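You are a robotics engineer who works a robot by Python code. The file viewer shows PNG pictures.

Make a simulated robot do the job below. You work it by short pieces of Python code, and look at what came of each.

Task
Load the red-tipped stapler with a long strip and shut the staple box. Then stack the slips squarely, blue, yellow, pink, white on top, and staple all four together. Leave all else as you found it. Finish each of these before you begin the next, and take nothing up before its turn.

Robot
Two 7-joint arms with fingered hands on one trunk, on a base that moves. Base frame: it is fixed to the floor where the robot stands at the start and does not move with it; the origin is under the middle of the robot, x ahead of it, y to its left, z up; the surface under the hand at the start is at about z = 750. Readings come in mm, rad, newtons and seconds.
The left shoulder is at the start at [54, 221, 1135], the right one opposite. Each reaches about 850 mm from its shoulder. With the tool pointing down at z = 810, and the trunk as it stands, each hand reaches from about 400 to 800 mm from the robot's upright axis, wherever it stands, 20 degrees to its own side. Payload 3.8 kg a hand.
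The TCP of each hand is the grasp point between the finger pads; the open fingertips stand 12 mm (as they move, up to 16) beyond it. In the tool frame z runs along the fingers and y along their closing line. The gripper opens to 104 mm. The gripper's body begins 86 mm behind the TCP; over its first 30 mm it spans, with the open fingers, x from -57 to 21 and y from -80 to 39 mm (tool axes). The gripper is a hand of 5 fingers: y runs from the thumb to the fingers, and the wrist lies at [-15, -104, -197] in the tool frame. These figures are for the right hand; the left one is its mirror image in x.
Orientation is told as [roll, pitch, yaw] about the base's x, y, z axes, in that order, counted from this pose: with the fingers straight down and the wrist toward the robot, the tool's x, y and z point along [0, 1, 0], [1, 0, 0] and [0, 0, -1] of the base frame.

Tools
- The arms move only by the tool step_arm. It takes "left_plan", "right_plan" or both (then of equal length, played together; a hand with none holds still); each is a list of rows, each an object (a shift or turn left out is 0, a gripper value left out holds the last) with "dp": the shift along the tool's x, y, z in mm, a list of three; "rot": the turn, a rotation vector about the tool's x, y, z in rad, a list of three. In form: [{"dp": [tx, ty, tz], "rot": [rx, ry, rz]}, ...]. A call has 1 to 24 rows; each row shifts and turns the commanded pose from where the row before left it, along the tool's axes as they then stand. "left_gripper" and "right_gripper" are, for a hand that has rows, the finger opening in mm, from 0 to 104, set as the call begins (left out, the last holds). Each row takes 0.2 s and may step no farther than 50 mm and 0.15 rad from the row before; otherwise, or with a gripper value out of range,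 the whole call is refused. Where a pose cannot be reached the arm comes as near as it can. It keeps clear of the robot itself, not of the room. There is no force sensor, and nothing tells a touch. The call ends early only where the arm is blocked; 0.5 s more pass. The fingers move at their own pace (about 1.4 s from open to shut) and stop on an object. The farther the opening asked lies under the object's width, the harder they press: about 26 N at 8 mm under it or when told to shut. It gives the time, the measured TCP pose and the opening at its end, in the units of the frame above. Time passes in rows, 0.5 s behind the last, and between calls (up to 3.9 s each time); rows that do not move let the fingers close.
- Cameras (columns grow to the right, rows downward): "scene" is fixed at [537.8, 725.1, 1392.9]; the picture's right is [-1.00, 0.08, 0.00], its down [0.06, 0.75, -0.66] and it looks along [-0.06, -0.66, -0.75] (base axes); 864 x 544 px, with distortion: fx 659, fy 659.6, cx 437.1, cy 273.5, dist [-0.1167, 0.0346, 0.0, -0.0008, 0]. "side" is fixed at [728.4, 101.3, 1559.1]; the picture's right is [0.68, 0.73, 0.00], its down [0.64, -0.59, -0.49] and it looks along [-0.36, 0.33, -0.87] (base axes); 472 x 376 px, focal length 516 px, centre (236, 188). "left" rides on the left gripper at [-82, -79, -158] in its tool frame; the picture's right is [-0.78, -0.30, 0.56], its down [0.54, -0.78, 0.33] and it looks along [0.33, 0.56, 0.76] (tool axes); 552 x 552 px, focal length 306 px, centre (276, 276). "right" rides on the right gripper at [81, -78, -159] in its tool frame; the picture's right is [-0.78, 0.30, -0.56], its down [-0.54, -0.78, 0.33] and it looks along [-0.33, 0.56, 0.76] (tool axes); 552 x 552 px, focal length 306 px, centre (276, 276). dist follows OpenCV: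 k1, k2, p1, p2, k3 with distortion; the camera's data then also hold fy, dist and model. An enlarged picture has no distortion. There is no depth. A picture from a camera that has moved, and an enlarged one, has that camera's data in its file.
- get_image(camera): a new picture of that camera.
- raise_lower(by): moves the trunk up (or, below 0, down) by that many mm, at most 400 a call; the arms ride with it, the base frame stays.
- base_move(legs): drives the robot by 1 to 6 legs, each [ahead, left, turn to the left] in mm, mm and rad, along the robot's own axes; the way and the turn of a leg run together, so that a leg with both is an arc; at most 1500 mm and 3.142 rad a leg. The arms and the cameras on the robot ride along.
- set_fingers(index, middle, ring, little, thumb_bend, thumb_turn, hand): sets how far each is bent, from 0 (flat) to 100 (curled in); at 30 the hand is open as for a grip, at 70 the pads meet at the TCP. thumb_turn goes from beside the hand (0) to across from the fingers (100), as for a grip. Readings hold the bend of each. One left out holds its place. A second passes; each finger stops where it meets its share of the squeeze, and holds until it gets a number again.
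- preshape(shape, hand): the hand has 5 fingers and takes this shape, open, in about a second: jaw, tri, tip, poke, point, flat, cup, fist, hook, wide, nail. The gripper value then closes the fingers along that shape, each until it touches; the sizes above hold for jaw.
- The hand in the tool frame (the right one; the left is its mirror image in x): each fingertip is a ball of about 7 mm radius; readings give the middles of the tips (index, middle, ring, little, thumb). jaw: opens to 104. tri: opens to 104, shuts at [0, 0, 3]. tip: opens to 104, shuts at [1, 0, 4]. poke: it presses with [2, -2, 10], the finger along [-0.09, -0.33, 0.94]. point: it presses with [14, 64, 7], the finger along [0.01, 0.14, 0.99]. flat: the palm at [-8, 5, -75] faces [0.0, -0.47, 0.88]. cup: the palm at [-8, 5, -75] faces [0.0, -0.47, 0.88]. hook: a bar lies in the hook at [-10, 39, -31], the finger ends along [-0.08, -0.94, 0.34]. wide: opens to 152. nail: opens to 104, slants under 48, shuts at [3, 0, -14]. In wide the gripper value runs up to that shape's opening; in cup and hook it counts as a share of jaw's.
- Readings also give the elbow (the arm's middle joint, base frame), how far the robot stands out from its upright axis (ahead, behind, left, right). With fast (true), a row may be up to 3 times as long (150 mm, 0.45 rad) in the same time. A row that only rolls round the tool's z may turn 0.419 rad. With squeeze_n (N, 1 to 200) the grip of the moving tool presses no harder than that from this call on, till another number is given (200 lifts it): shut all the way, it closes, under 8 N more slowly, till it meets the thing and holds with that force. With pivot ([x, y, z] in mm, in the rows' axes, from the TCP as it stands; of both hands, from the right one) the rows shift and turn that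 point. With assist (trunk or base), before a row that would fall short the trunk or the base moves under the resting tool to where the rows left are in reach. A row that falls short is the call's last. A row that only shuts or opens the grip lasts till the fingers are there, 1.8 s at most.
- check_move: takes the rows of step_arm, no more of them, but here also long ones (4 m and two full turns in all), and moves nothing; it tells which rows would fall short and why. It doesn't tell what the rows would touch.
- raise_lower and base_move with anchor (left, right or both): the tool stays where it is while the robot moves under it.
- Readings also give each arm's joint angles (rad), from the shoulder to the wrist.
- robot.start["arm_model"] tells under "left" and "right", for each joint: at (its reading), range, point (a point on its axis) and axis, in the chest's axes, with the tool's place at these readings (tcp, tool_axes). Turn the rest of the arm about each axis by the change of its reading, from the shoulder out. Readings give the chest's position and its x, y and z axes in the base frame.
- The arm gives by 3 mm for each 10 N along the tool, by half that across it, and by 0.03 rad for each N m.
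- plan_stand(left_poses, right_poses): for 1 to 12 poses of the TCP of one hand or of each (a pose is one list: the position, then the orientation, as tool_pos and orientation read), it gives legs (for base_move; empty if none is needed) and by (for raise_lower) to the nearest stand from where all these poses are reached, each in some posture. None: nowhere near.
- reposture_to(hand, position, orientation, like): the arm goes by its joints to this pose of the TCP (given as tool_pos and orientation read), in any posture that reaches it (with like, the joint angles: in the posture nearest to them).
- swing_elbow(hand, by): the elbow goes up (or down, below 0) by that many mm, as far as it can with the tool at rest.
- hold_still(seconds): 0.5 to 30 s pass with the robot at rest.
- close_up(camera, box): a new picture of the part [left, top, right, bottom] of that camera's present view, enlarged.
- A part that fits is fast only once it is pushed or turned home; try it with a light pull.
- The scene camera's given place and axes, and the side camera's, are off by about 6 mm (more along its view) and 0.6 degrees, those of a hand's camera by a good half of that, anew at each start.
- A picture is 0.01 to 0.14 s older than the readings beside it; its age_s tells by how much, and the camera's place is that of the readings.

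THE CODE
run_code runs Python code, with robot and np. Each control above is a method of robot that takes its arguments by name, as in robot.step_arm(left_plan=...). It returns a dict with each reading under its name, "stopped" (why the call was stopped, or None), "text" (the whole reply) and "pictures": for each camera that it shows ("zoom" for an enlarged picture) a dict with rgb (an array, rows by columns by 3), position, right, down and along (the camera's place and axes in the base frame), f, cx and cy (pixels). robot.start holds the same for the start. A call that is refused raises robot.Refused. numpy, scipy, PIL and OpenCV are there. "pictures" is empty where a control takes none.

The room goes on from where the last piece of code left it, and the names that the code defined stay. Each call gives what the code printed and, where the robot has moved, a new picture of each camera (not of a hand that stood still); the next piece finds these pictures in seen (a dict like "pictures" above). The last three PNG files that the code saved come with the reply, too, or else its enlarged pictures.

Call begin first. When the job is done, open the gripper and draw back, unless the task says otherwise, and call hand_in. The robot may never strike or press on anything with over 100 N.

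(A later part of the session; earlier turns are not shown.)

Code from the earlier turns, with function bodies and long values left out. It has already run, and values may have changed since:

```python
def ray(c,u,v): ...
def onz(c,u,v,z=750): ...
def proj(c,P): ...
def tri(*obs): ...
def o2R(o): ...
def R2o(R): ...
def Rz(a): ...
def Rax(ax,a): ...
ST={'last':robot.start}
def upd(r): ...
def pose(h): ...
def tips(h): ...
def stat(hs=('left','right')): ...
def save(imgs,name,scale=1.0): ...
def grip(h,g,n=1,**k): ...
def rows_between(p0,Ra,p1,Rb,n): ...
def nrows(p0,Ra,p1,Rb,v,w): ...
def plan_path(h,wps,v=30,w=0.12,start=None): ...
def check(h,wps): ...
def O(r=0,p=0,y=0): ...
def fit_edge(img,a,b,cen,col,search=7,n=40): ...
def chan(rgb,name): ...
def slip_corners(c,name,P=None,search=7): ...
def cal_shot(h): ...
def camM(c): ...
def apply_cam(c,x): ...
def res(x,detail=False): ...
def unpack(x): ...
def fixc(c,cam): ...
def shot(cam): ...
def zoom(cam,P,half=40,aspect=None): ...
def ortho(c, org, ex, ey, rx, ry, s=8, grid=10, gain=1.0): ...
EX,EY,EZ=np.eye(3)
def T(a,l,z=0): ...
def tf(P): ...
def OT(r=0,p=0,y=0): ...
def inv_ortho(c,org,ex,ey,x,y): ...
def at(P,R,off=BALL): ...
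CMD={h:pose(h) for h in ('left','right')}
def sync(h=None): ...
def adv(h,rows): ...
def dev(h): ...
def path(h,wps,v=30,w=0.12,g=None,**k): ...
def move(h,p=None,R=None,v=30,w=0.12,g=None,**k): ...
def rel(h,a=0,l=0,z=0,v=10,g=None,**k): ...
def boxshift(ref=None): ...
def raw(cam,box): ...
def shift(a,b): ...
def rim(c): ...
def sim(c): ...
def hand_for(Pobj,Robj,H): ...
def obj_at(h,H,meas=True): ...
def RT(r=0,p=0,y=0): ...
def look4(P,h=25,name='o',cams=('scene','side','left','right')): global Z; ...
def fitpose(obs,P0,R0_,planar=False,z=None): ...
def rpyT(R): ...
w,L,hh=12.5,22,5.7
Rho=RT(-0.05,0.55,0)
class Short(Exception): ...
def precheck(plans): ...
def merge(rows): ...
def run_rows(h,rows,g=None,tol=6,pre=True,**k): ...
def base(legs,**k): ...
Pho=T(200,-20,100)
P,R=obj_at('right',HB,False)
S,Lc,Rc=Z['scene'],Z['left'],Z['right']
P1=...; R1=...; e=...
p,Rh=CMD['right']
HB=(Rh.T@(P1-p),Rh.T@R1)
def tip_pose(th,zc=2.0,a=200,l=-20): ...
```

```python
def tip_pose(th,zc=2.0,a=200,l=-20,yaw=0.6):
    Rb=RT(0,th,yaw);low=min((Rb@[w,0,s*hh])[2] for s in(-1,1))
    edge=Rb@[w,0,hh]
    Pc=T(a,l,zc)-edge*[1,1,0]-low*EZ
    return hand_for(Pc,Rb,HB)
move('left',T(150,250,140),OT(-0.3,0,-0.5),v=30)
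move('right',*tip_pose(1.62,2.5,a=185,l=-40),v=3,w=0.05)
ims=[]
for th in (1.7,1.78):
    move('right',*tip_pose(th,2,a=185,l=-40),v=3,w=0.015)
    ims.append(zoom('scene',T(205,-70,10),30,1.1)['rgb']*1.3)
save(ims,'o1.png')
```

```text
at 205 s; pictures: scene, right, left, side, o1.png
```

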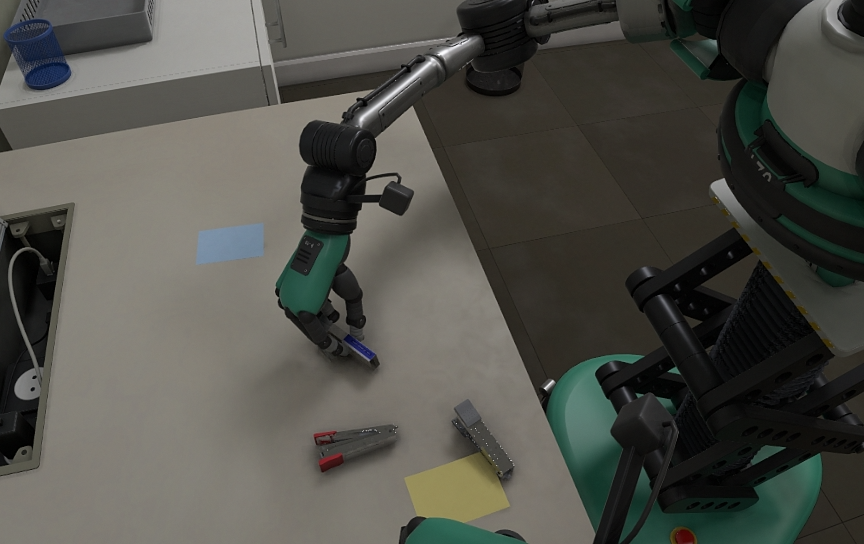

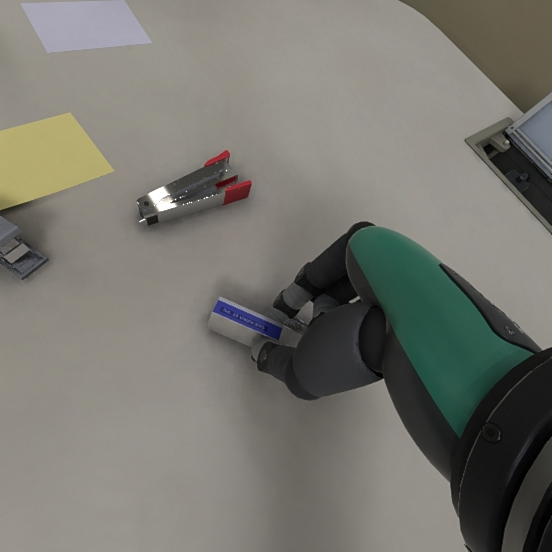

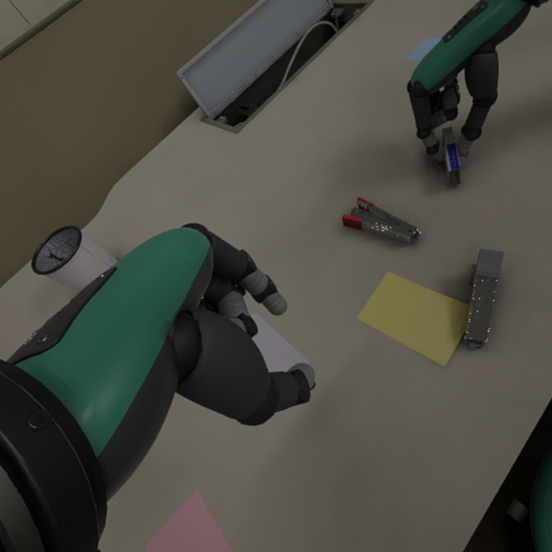

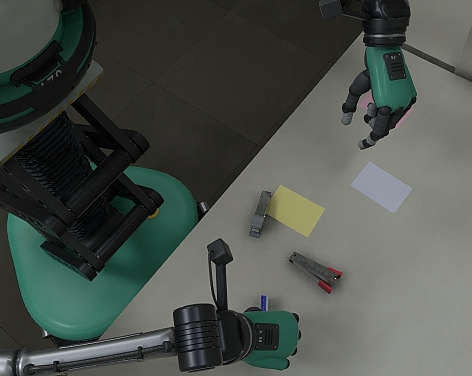

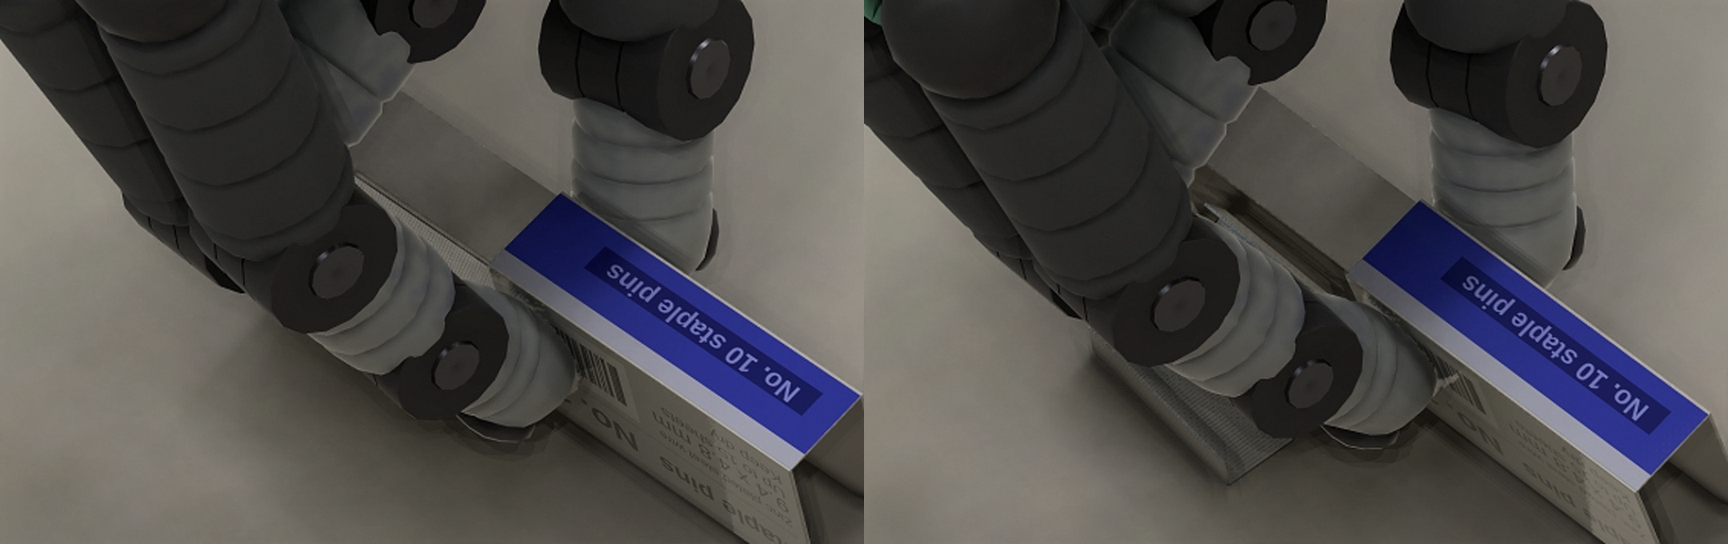

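```python
look4(T(212,-62,5),28,cams=('left','right'))
```

```text
at 205 s; pictures: o1.png
```

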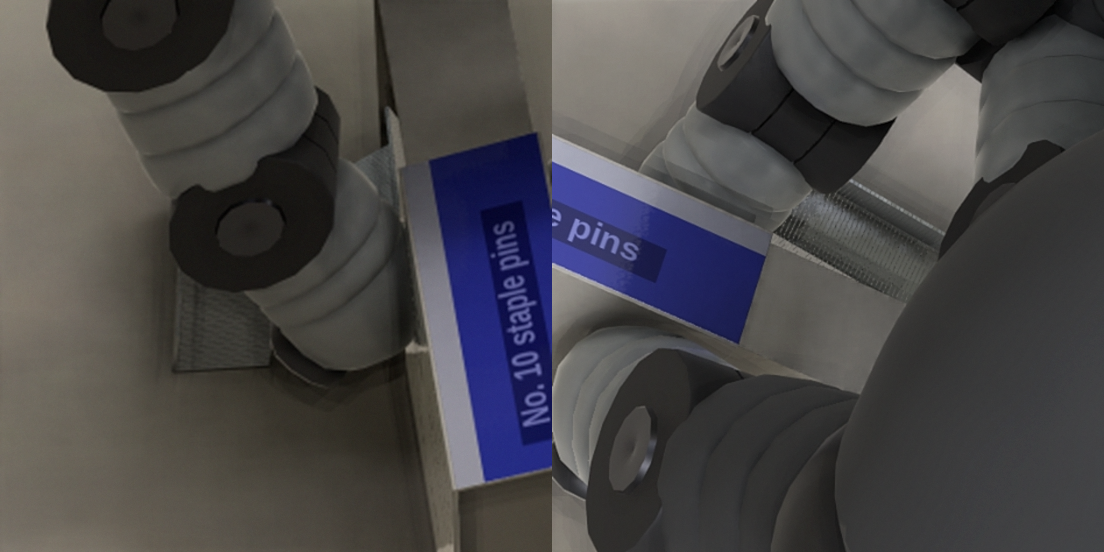

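```python
move('right',*tip_pose(1.55,1.8,a=185,l=-40),v=3,w=0.02)
move('right',*tip_pose(1.0,2.5,a=185,l=-40),v=3,w=0.035)
move('right',*tip_pose(0.7,25,a=165,l=-55),v=5,w=0.05)
P,R=obj_at('right',HB,False)
z1=zoom('scene',T(205,-65,10),40);z2=zoom('left',T(205,-65,10),45);z3=zoom('side',T(205,-65,10),45)
save([z1['rgb']*1.3,z2['rgb']*1.5],'o1.png')
```

```text
at 213 s; pictures: scene, right, side, o1.png
```

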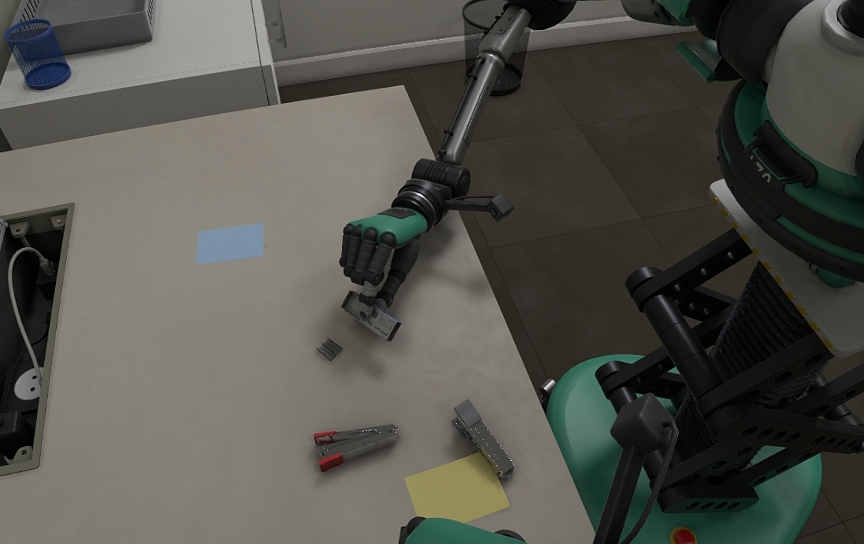

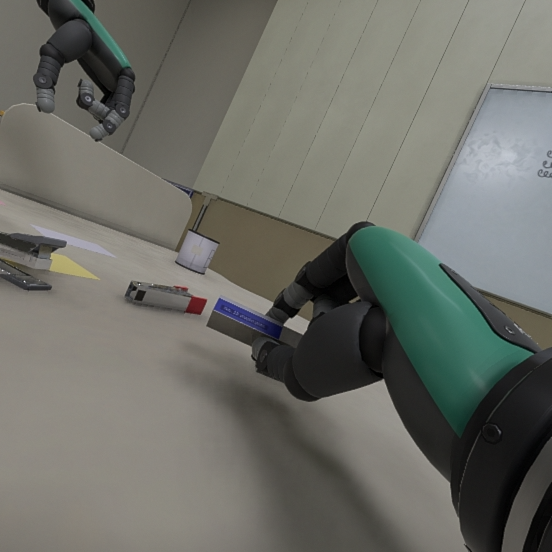

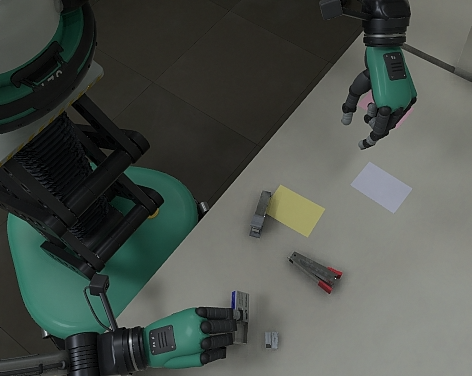

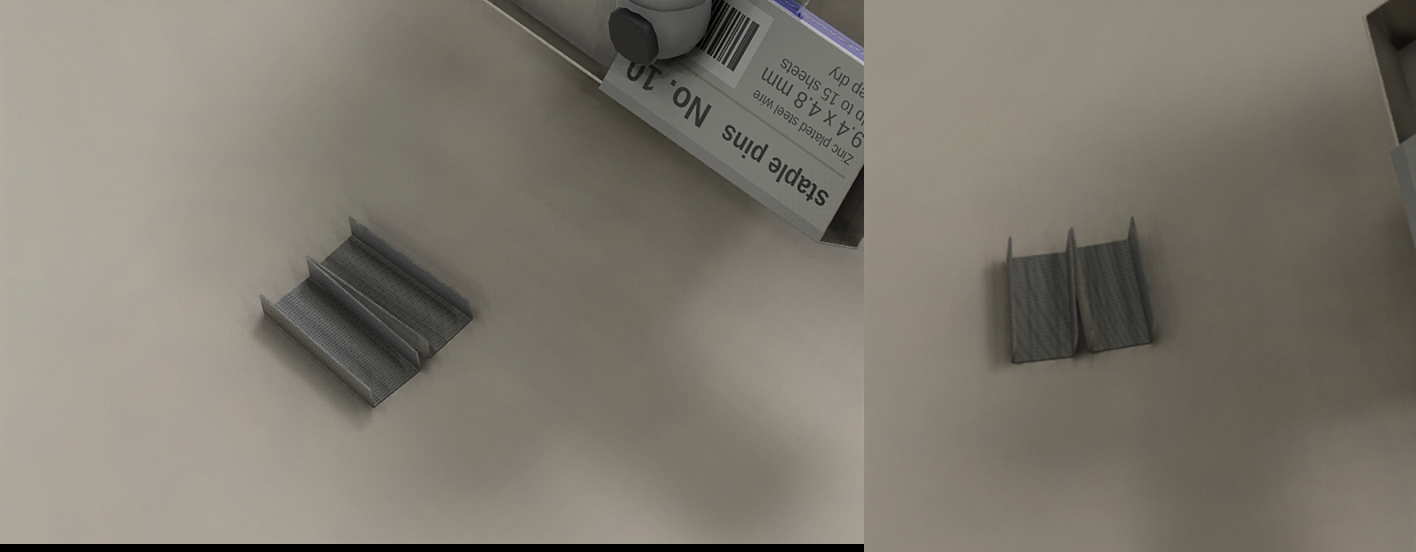

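```python
move('right',*hand_for(T(180,-40,80),RT(0,0.75,0.3),HB),v=12,w=0.06)
Pho=T(200,-20,100);Rho=RT(0,0.6,0)
move('right',*hand_for(Pho,Rho,HB),v=10,w=0.06)
Rlh=Rho@o2R([-0.62,0,0])
move('left',at(Pho+Rho@[0,70,40],Rlh),Rlh,v=25,g=40)
move('left',at(Pho+Rho@[0,30,12],Rlh),Rlh,v=10)
look4(Pho+Rho@[0,-15,0],40,cams=('side','left','right'))
```

```text
at 220 s; pictures: scene, right, left, side, o1.png, o2.png
```

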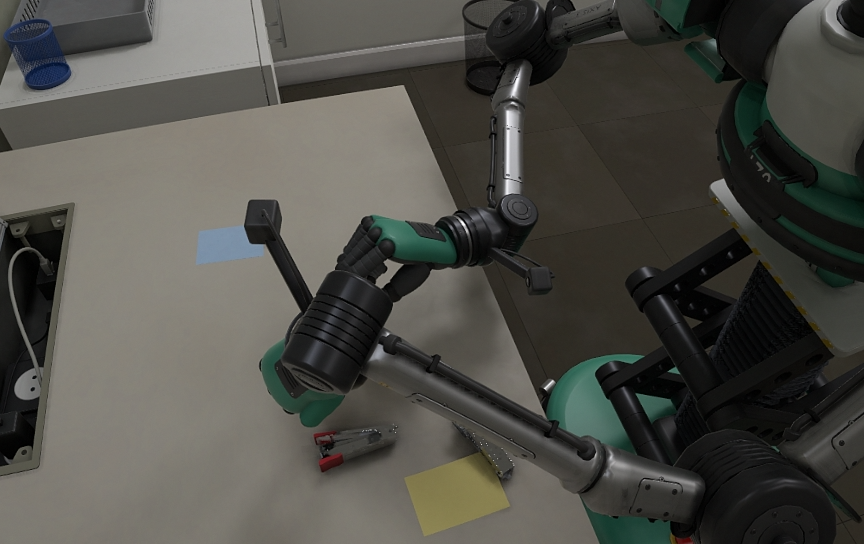

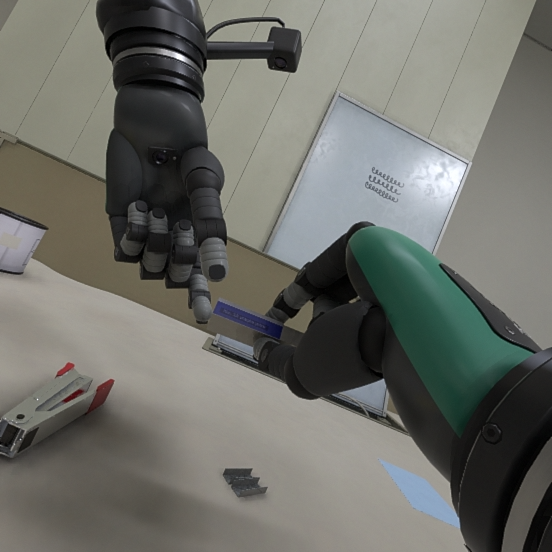

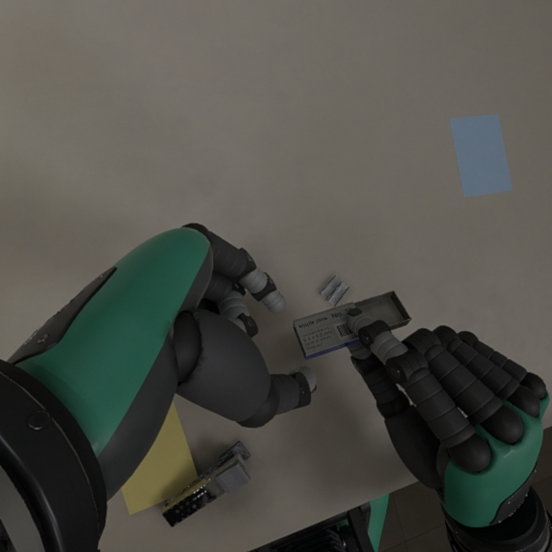

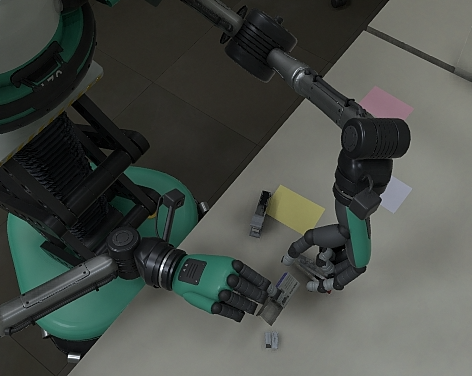

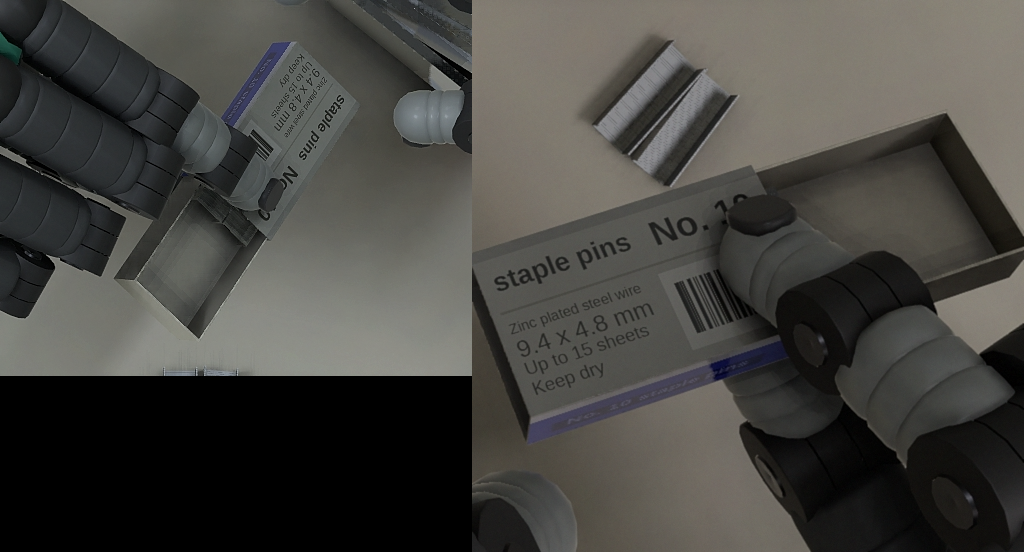

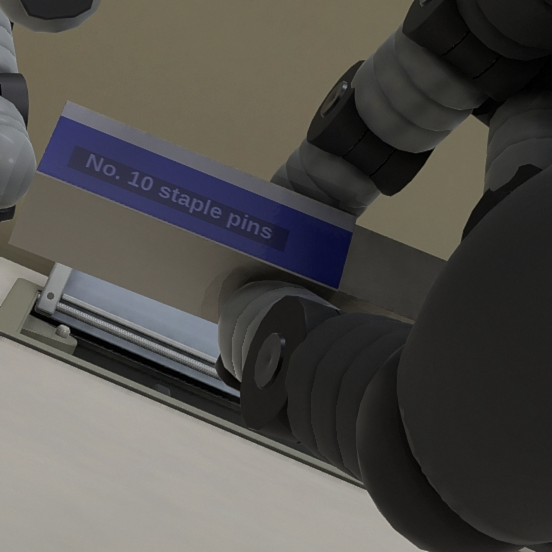

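```python
D,Lc,Rc=Z['side'],Z['left'],Z['right']
P1,R1,e=fitpose([(D,(-w,L,hh),294,42),(D,(w,L,hh),359,101),(D,(-w,L,-hh),274,42),(D,(w,-L,hh),270,240),(Lc,(w,L,hh),2,254),(Lc,(-w,L,hh),59,414),(Lc,(-w,L,-hh),56,443),(Lc,(w,-L,hh),278,166),(Rc,(-w,L,hh),67,100),(Rc,(-w,L,-hh),38,172),(Rc,(-w,-L,hh),356,215),(Rc,(-w,-L,-hh),338,291)],Pho,Rho)
print(tf(P1),rpyT(R1),e)
Rlh=R1@o2R([-0.62,0,0])
move('left',at(P1+R1@[0,2,2.6],Rlh),Rlh,v=5)
grip('left',5,squeeze_n=6);grip('left',5,n=2)
print([R1.T@(t-P1) for t in tips('left')[[0,4]]],ST['last']['left_finger_gap'])
grip('left',5,squeeze_n=10)
grip('right',30)
p,Rh=CMD['left'];HBL=(Rh.T@(P1-p),Rh.T@R1)
move('right',CMD['right'][0]+R1@[-45,-12,0],v=8)
move('right',T(130,-200,130),OT(0.4,-0.3,0),v=25)
move('left',*hand_for(T(280,-10,25),RT(0,0,0),HBL),v=10,w=0.06)
look4(T(280,-25,25),40,cams=('side','left','right'))
```

```text
[200.24 -19.15  99.99] [-0.04  0.59  0.02] 1.1938262527927435
[array([15.99,  2.29,  1.5 ]), array([-20.41,   3.19,   3.3 ])] 18.1
Traceback (most recent call last):
  File "code18", line 26, in move
    def move(h,p=None,R=None,v=30,w=0.12,g=None,**k): return path(h,[(p,R)],v,w,g,**k)
                                                             ~~~~^^^^^^^^^^^^^^^^^^^^^
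  File "code18", line 22, in path
    r=run_rows(h,plan_path(h,wps,v,w,CMD[h]),g,**k)
  File "code36", line 19, in run_rows
    if pre: precheck({h:rows})
            ~~~~~~~~^^^^^^^^^^
  File "code36", line 10, in precheck
    if 'every row is in reach' not in t: raise Short(t[:420])
                                         ^^^^^^^^^^^^^^^^^^^^
Short: right hand would fall short: row 4, 5, 6, 7 (row 4: joint 5 at its end (1 is at the shoulder); short by 9.0 mm and 0.052 rad; another posture of the arm reaches the last pose; with assist the robot looks for a place from which the rows are in reach)
right fingertips at the last pose, as now bent (base frame): [[583.0, 128.0, 884.0], [551.0, 94.0, 917.0], [551.0, 75.0, 918.0], [552.0, 62.0, 919.0], [540.0, 120.0, 871.
at 227 s; pictures: scene, right, left, side
```

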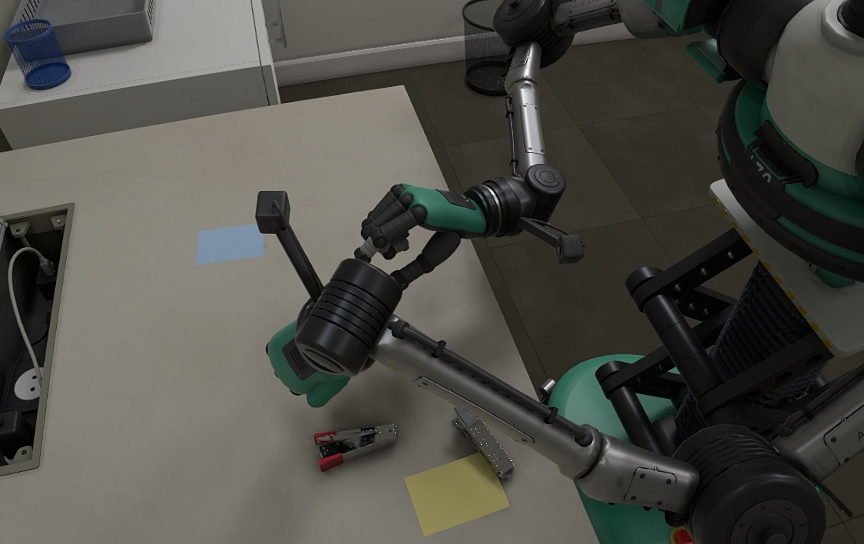

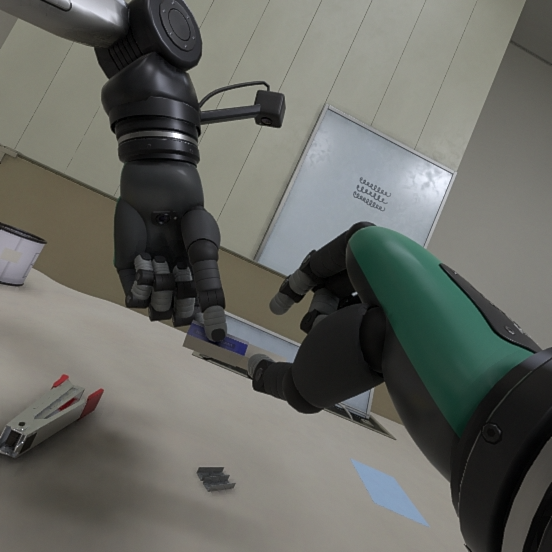

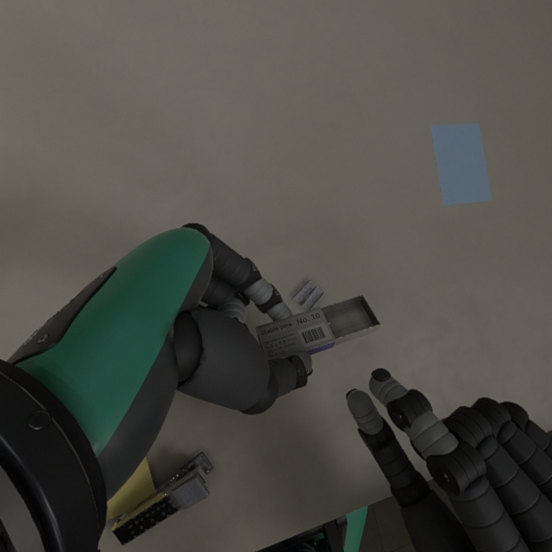

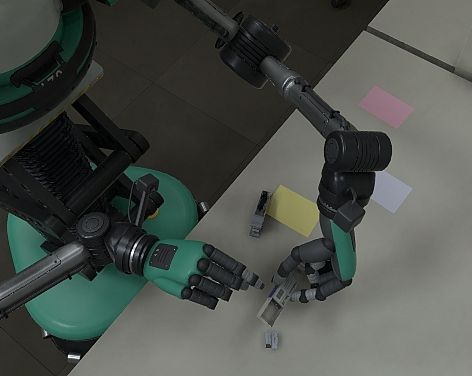

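```python
stat()
for wps in [[(T(170,-150,130),OT(0.3,-0.9,0.2)),(T(170,-170,130),OT(0.3,0,0.4))],[(T(160,-120,130),OT(0.2,-0.3,0.4)),(T(170,-170,130),OT(0.3,0,0.4))]]:
    print(check('right',wps)[:200])
```

```text
left [600.7, 317.9, 854.6] [-0.656, 0.595, 0.193] gap 18.2 tip [62.0, 100.0, 100.0, 100.0, 63.0, 100.0] q [1.159, 0.248, -0.63, 1.381, 1.031, -1.587, 1.084] elb [285.5, 554.4, 913.5]
right [565.2, 274.3, 879.8] [0.3, -1.064, 0.185] gap 31.0 tip [58.0, 93.0, 95.0, 96.0, 57.0, 100.0] q [1.007, 0.899, -1.403, 2.211, 2.244, 1.08, -1.243] elb [319.3, -158.6, 924.6]
base [18.8, 222.4, 0.181] chest [58.7, 232.7, 1076.9] t 227.4
right hand would fall short: row 2 (row 2: joint 3, 5 at its end (1 is at the shoulder); short by 13.0 mm and 0.593 rad; another posture of the arm reaches the last pose; with assist the robot looks f
right hand would fall short: row 1, 2 (row 1: joint 5 at its end (1 is at the shoulder); short by 40.0 mm and 0.471 rad; another posture of the arm reaches the last pose; with assist the robot looks f
at 227 s; pictures: scene, side
```

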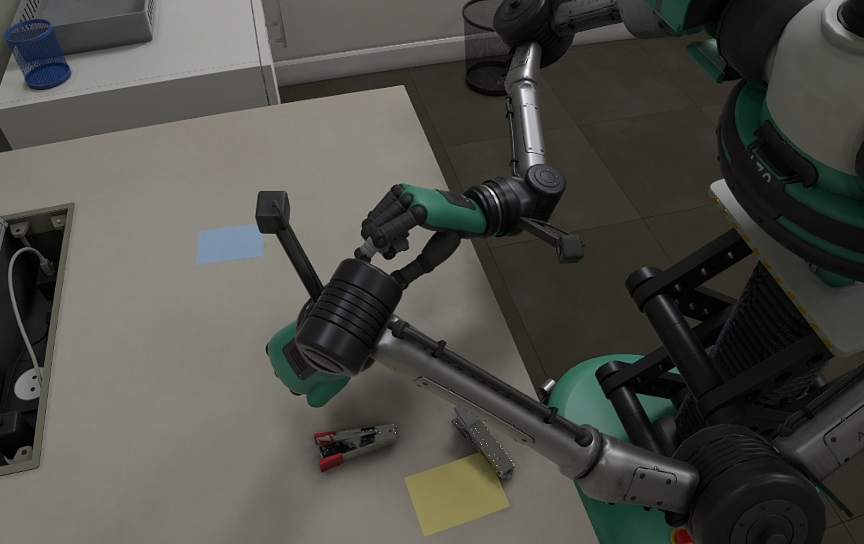

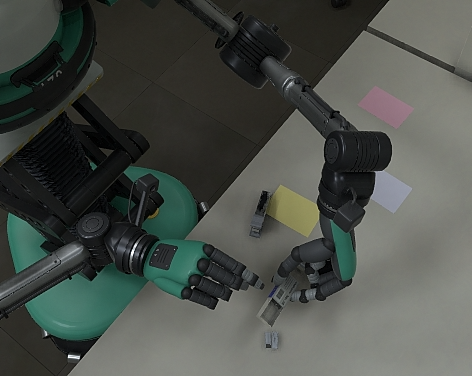

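```python
def repost(h,p,R,like=None):
    kw=dict(hand=h,position=[float(x) for x in p],orientation=[float(x) for x in R2o(R)])
    if like is not None: kw['like']=like
    r=upd(robot.reposture_to(**kw));CMD[h]=(np.array(p,float),R);print('repost',dev(h),r[h+'_joint angles'])
    if np.linalg.norm(dev(h)[0])>3: sync(h)
move('right',T(190,-330,260),None,v=30)
repost('right',T(150,-330,260),OT(0.2,0,0.3),[0.5,1.0,-0.3,2.0,0.9,-1.2,0.6])
move('left',*hand_for(T(280,-10,25),RT(0,0,0),HBL),v=10,w=0.06)
move('right',T(230,-150,110),OT(0.5,0,0.2),v=30)
look4(T(280,-25,25),40,cams=('side','left','right'))
```

```text
repost (array([1.32, 0.36, 0.7 ]), array([ 2.5 , -1.32, -2.7 ])) [1.134, 1.178, -0.346, 1.766, 1.517, -1.518, 0.188]
at 238 s; pictures: scene, right, left, side, o1.png, o2.png
```

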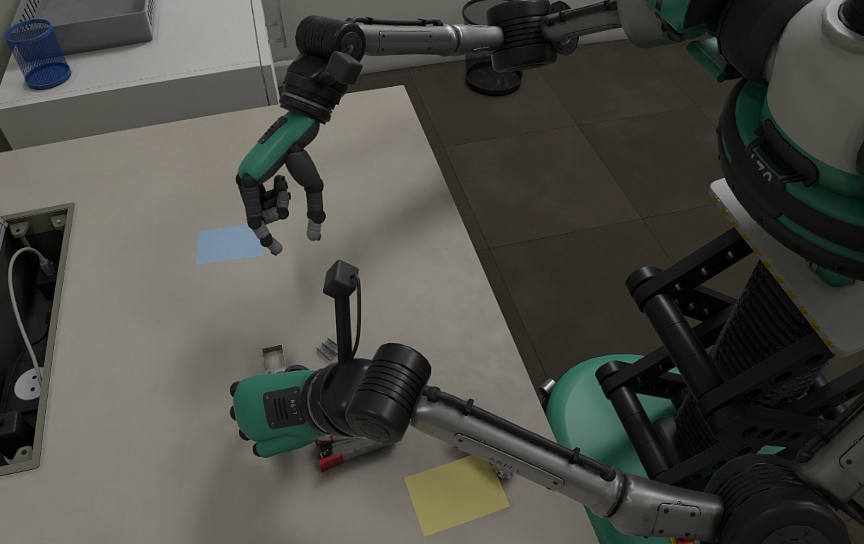

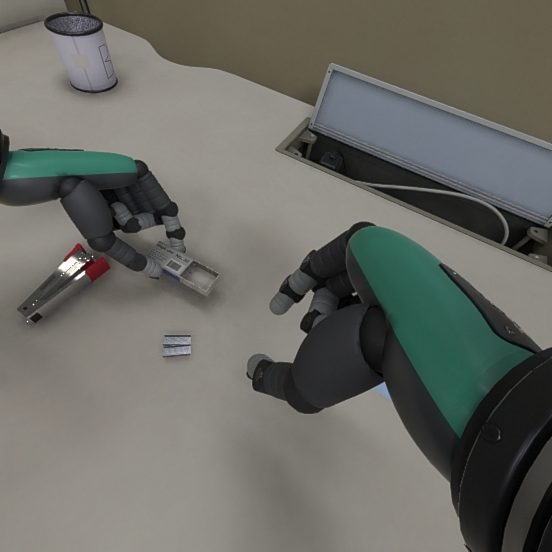

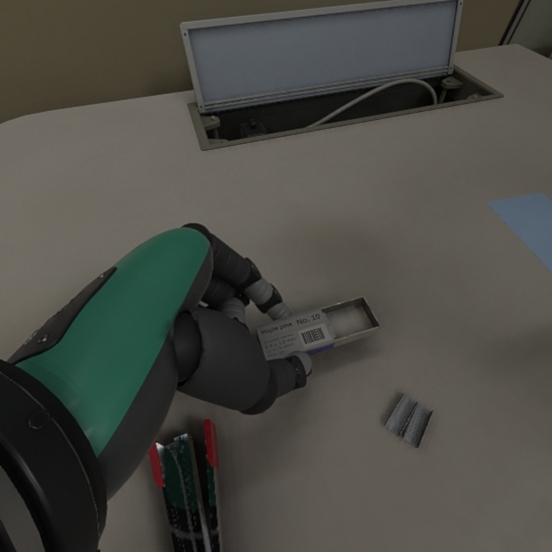

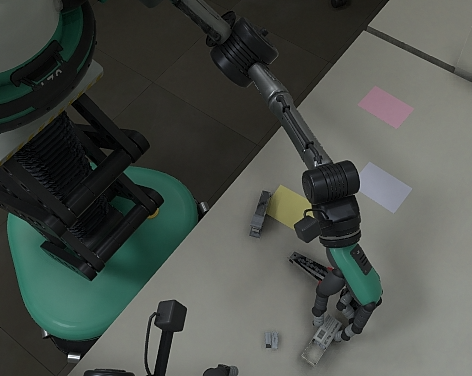

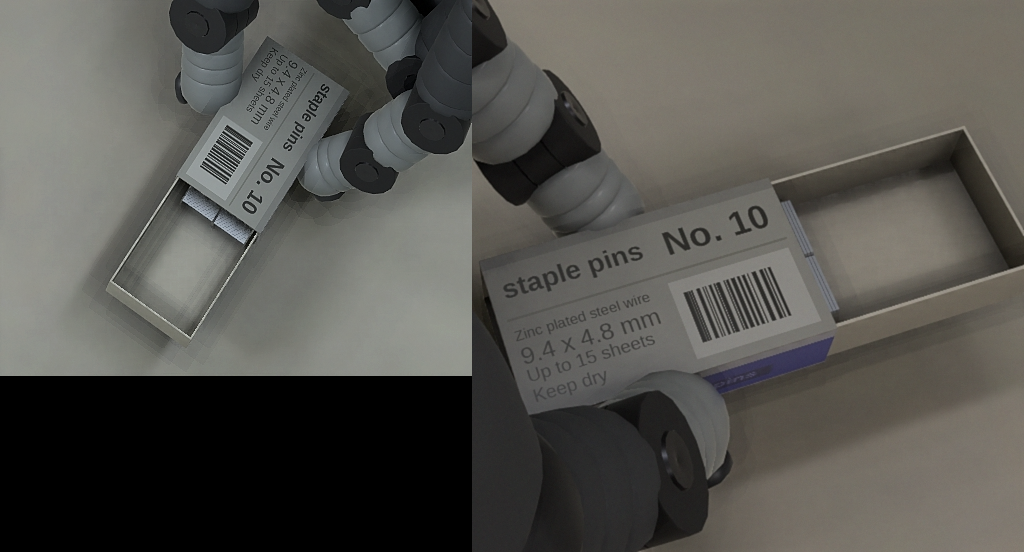

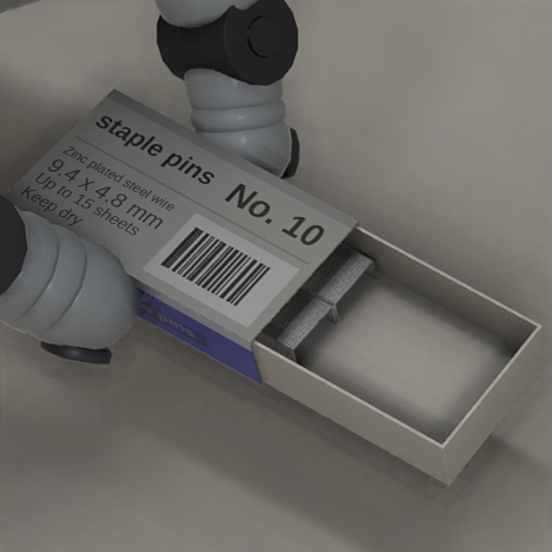

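```python
D,Lc,Rc=Z['side'],Z['left'],Z['right']
P,R=obj_at('left',HBL,False)
P1,R1,e=fitpose([(D,(-w,L,hh),269,37),(D,(w,L,hh),348,90),(D,(-w,-L,hh),178,174),(D,(w,-L,hh),258,232),(Lc,(w,L,hh),8,260),(Lc,(w,-L,hh),297,179),(Lc,(-w,-L,hh),364,328),(Lc,(-w,-L,-hh),355,361),(Rc,(w,L,hh),112,90),(Rc,(w,-L,hh),360,224),(Rc,(-w,-L,hh),252,339),(Rc,(-w,-L,-hh),261,386)],P,R)
print(tf(P1),rpyT(R1),e)
p,Rh=CMD['left'];HBL=(Rh.T@(P1-p),Rh.T@R1)
move('left',*hand_for(T(280,-10,110),RT(0,0,0),HBL),v=20)
move('left',*hand_for(T(280,-10,110),RT(-0.7,0,0),HBL),w=0.1)
upd(robot.hold_still(seconds=0.5))
move('left',*hand_for(T(280,-10,110),RT(0,0,0),HBL),w=0.1)
move('left',*hand_for(T(280,-10,18),RT(0,0,0),HBL),v=15)
move('left',*hand_for(T(280,-10,6.3),RT(0,0,0),HBL),v=3)
print(tf(tips('left'))[[0,4]])
grip('left',38)
rel('left',z=40,l=15,v=8)
move('left',T(130,230,130),OT(-0.4,0,-0.4),v=30)
look4(T(255,-40,5),50,cams=('scene','side','right'))
```

```text
[278.33 -10.16  25.77] [0.01 0.01 0.01] 0.9895831617384888
[[296.28  -8.68  11.66]
 [263.8   -7.37  11.28]]
at 254 s; pictures: scene, left, side, o1.png, o2.png
```

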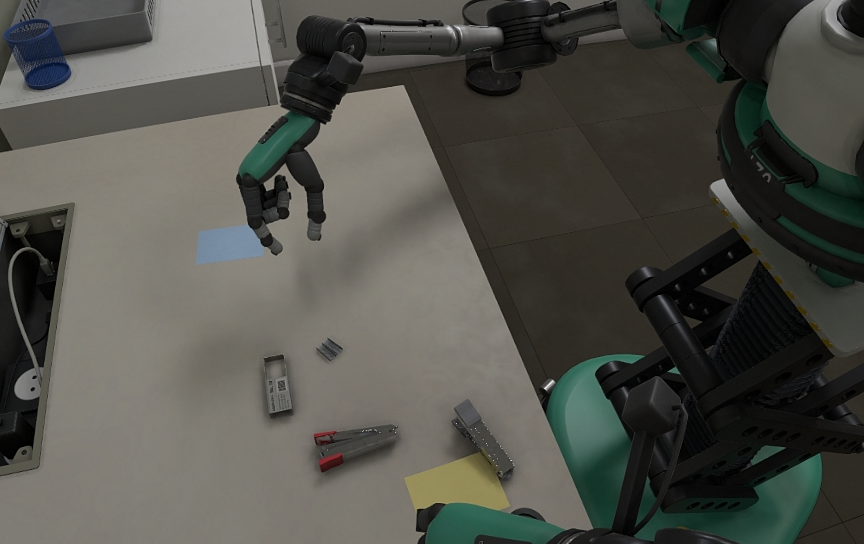

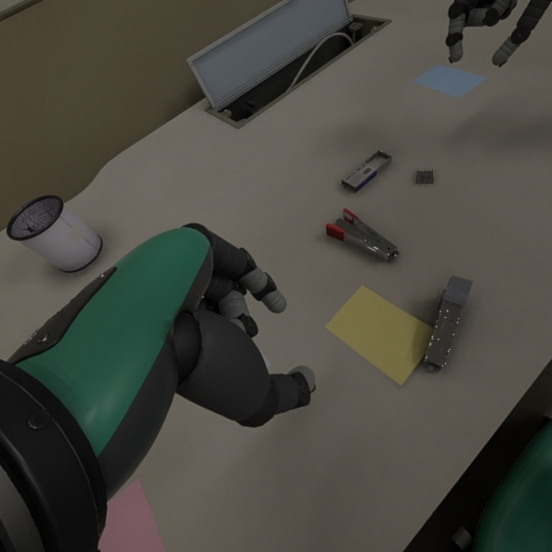

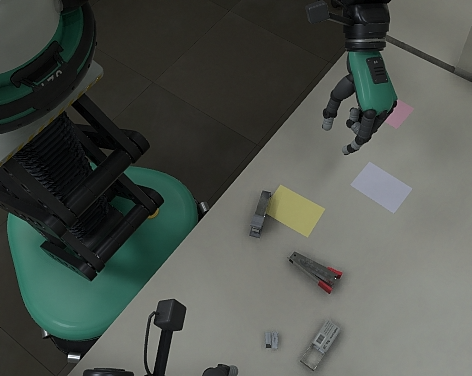

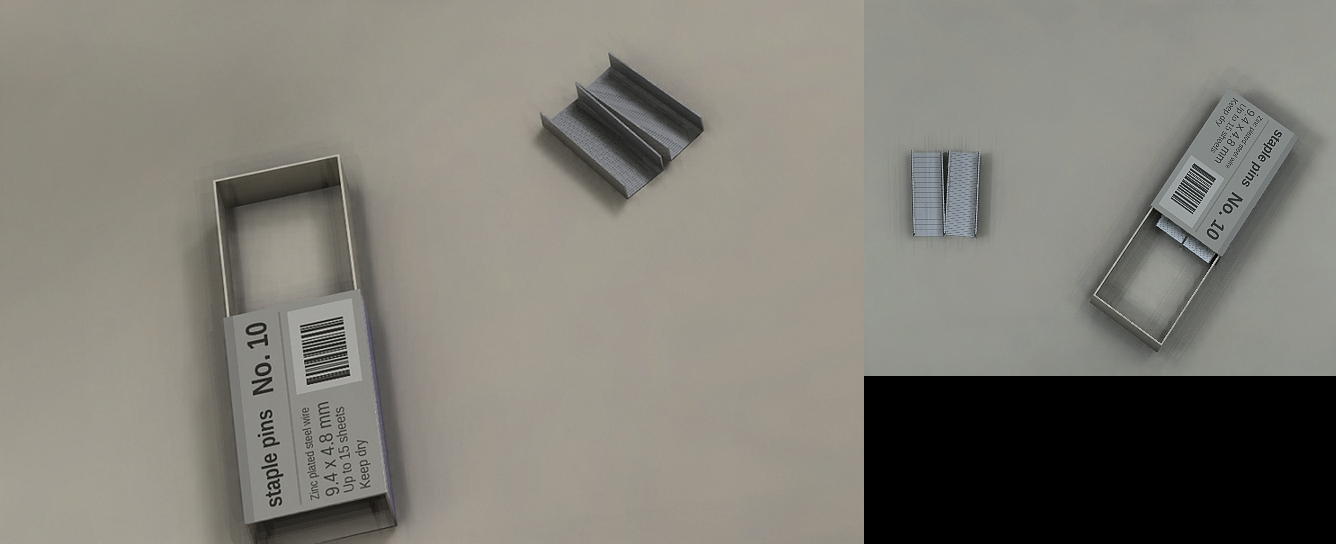

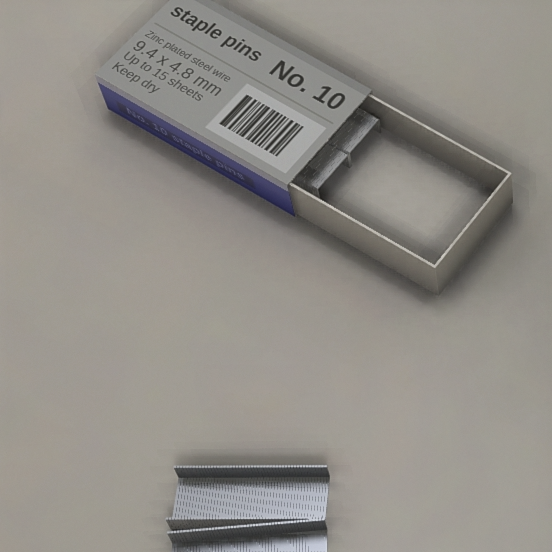

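```python
Xs=np.array([0.997,0.075,0]);Xs/=np.linalg.norm(Xs);Zs=np.cross(EZ,Xs);Ys=np.cross(Zs,Xs)
RS=np.c_[Xs,Ys,Zs];PSt=np.array([555.2,391.8,759.2])
print(tf(PSt),rpyT(RS))
r=upd(robot.preshape(shape='tri',hand='right'));grip('right',48)
print(ST['last']['right_fingertips'])
Rg=Rz(1.768)@o2R([0.1,0,0]);Pg=PSt+RS@[42,0,4.3]
print(check('right',[(at(Pg+[0,0,70],Rg),Rg),(at(Pg,Rg),Rg)])[:400])
```

```text
[170.62  66.5    9.2 ] [-1.57  0.   -0.11]
[[8.4, 30.4, 2.8], [-8.8, 31.1, 4.0], [-24.7, -7.7, -54.5], [-36.7, -8.6, -61.7], [0.3, -30.6, 2.8]]
every row is in reach
right fingertips at the last pose, as now bent (base frame): [[582.0, 427.0, 761.0], [600.0, 432.0, 758.0], [629.0, 399.0, 816.0], [640.0, 400.0, 821.0], [603.0, 369.0, 760.0]]
at 257 s; pictures: scene, right, side
```

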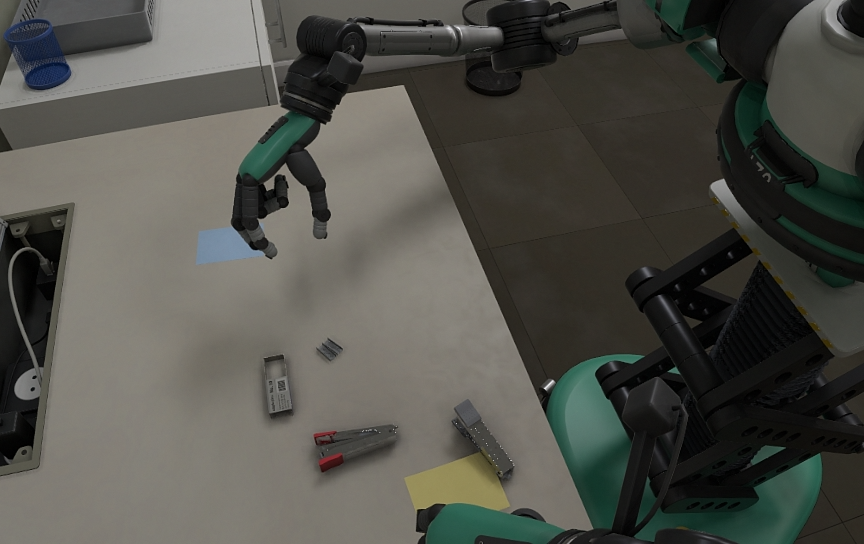

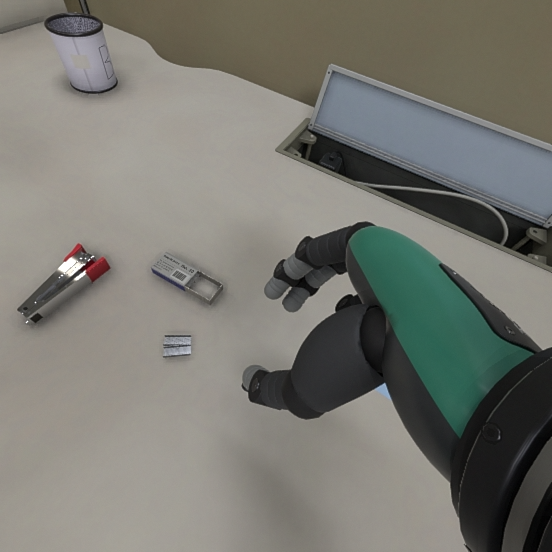

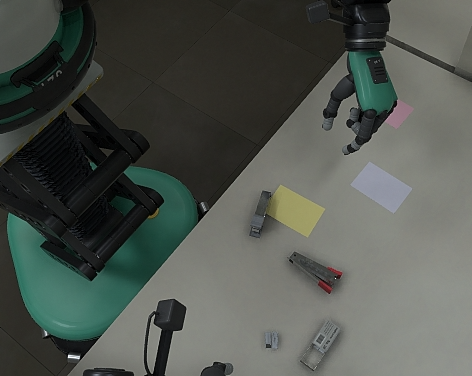

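```python
Rg=Rz(1.768)@o2R([0.0,0,0]);Pg=PSt+RS@[42,0,4.3]+[0,0,0.8]
move('right',at(Pg+[0,0,70],Rg),Rg,v=30)
move('right',at(Pg+[0,0,20],Rg),Rg,v=12)
move('right',at(Pg,Rg),Rg,v=6)
print([RS.T@(t-PSt) for t in tips('right')[[0,1,4]]])
look4(Pg,50,cams=('left','right'))
```

```text
[array([30.26, -0.36, 32.85]), array([47.77,  0.18, 35.53]), array([ 46.86,  -1.16, -28.27])]
at 262 s; pictures: scene, right, side, o1.png
```

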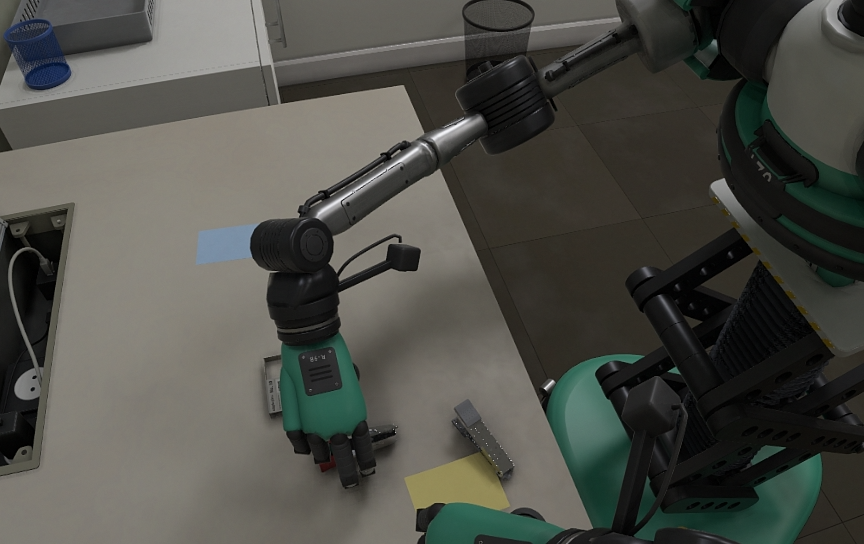

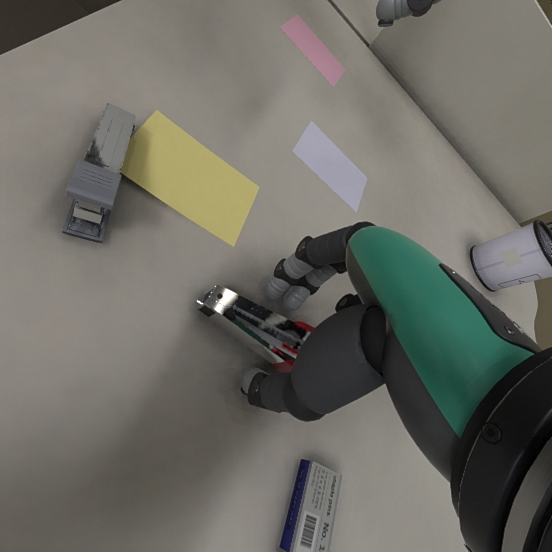

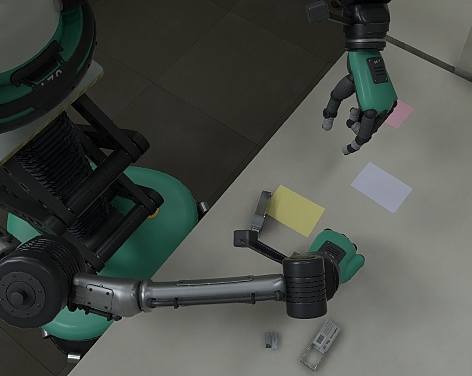

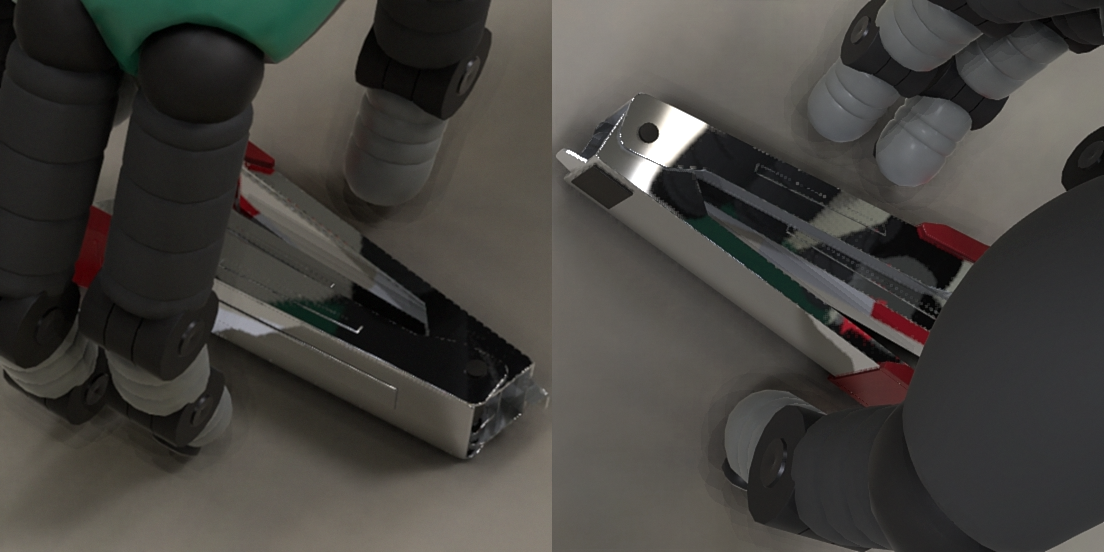

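```python
grip('right',5,squeeze_n=7);grip('right',5,n=3)
print([RS.T@(t-PSt) for t in tips('right')[[0,1,4]]],ST['last']['right_finger_gap'])
p,Rh=CMD['right'];HS=(Rh.T@(PSt-p),Rh.T@RS)
rel('right',z=30,v=5)
look4(Pg+[0,0,30],50,cams=('left','right'));print(ST['last']['right_finger_gap'])
```

```text
[array([32.82, -0.25, 18.26]), array([50.14, -0.05, 19.96]), array([ 45.87,  -1.15, -14.41])] 18.5
18.5
at 266 s; pictures: scene, right, side, o1.png
```

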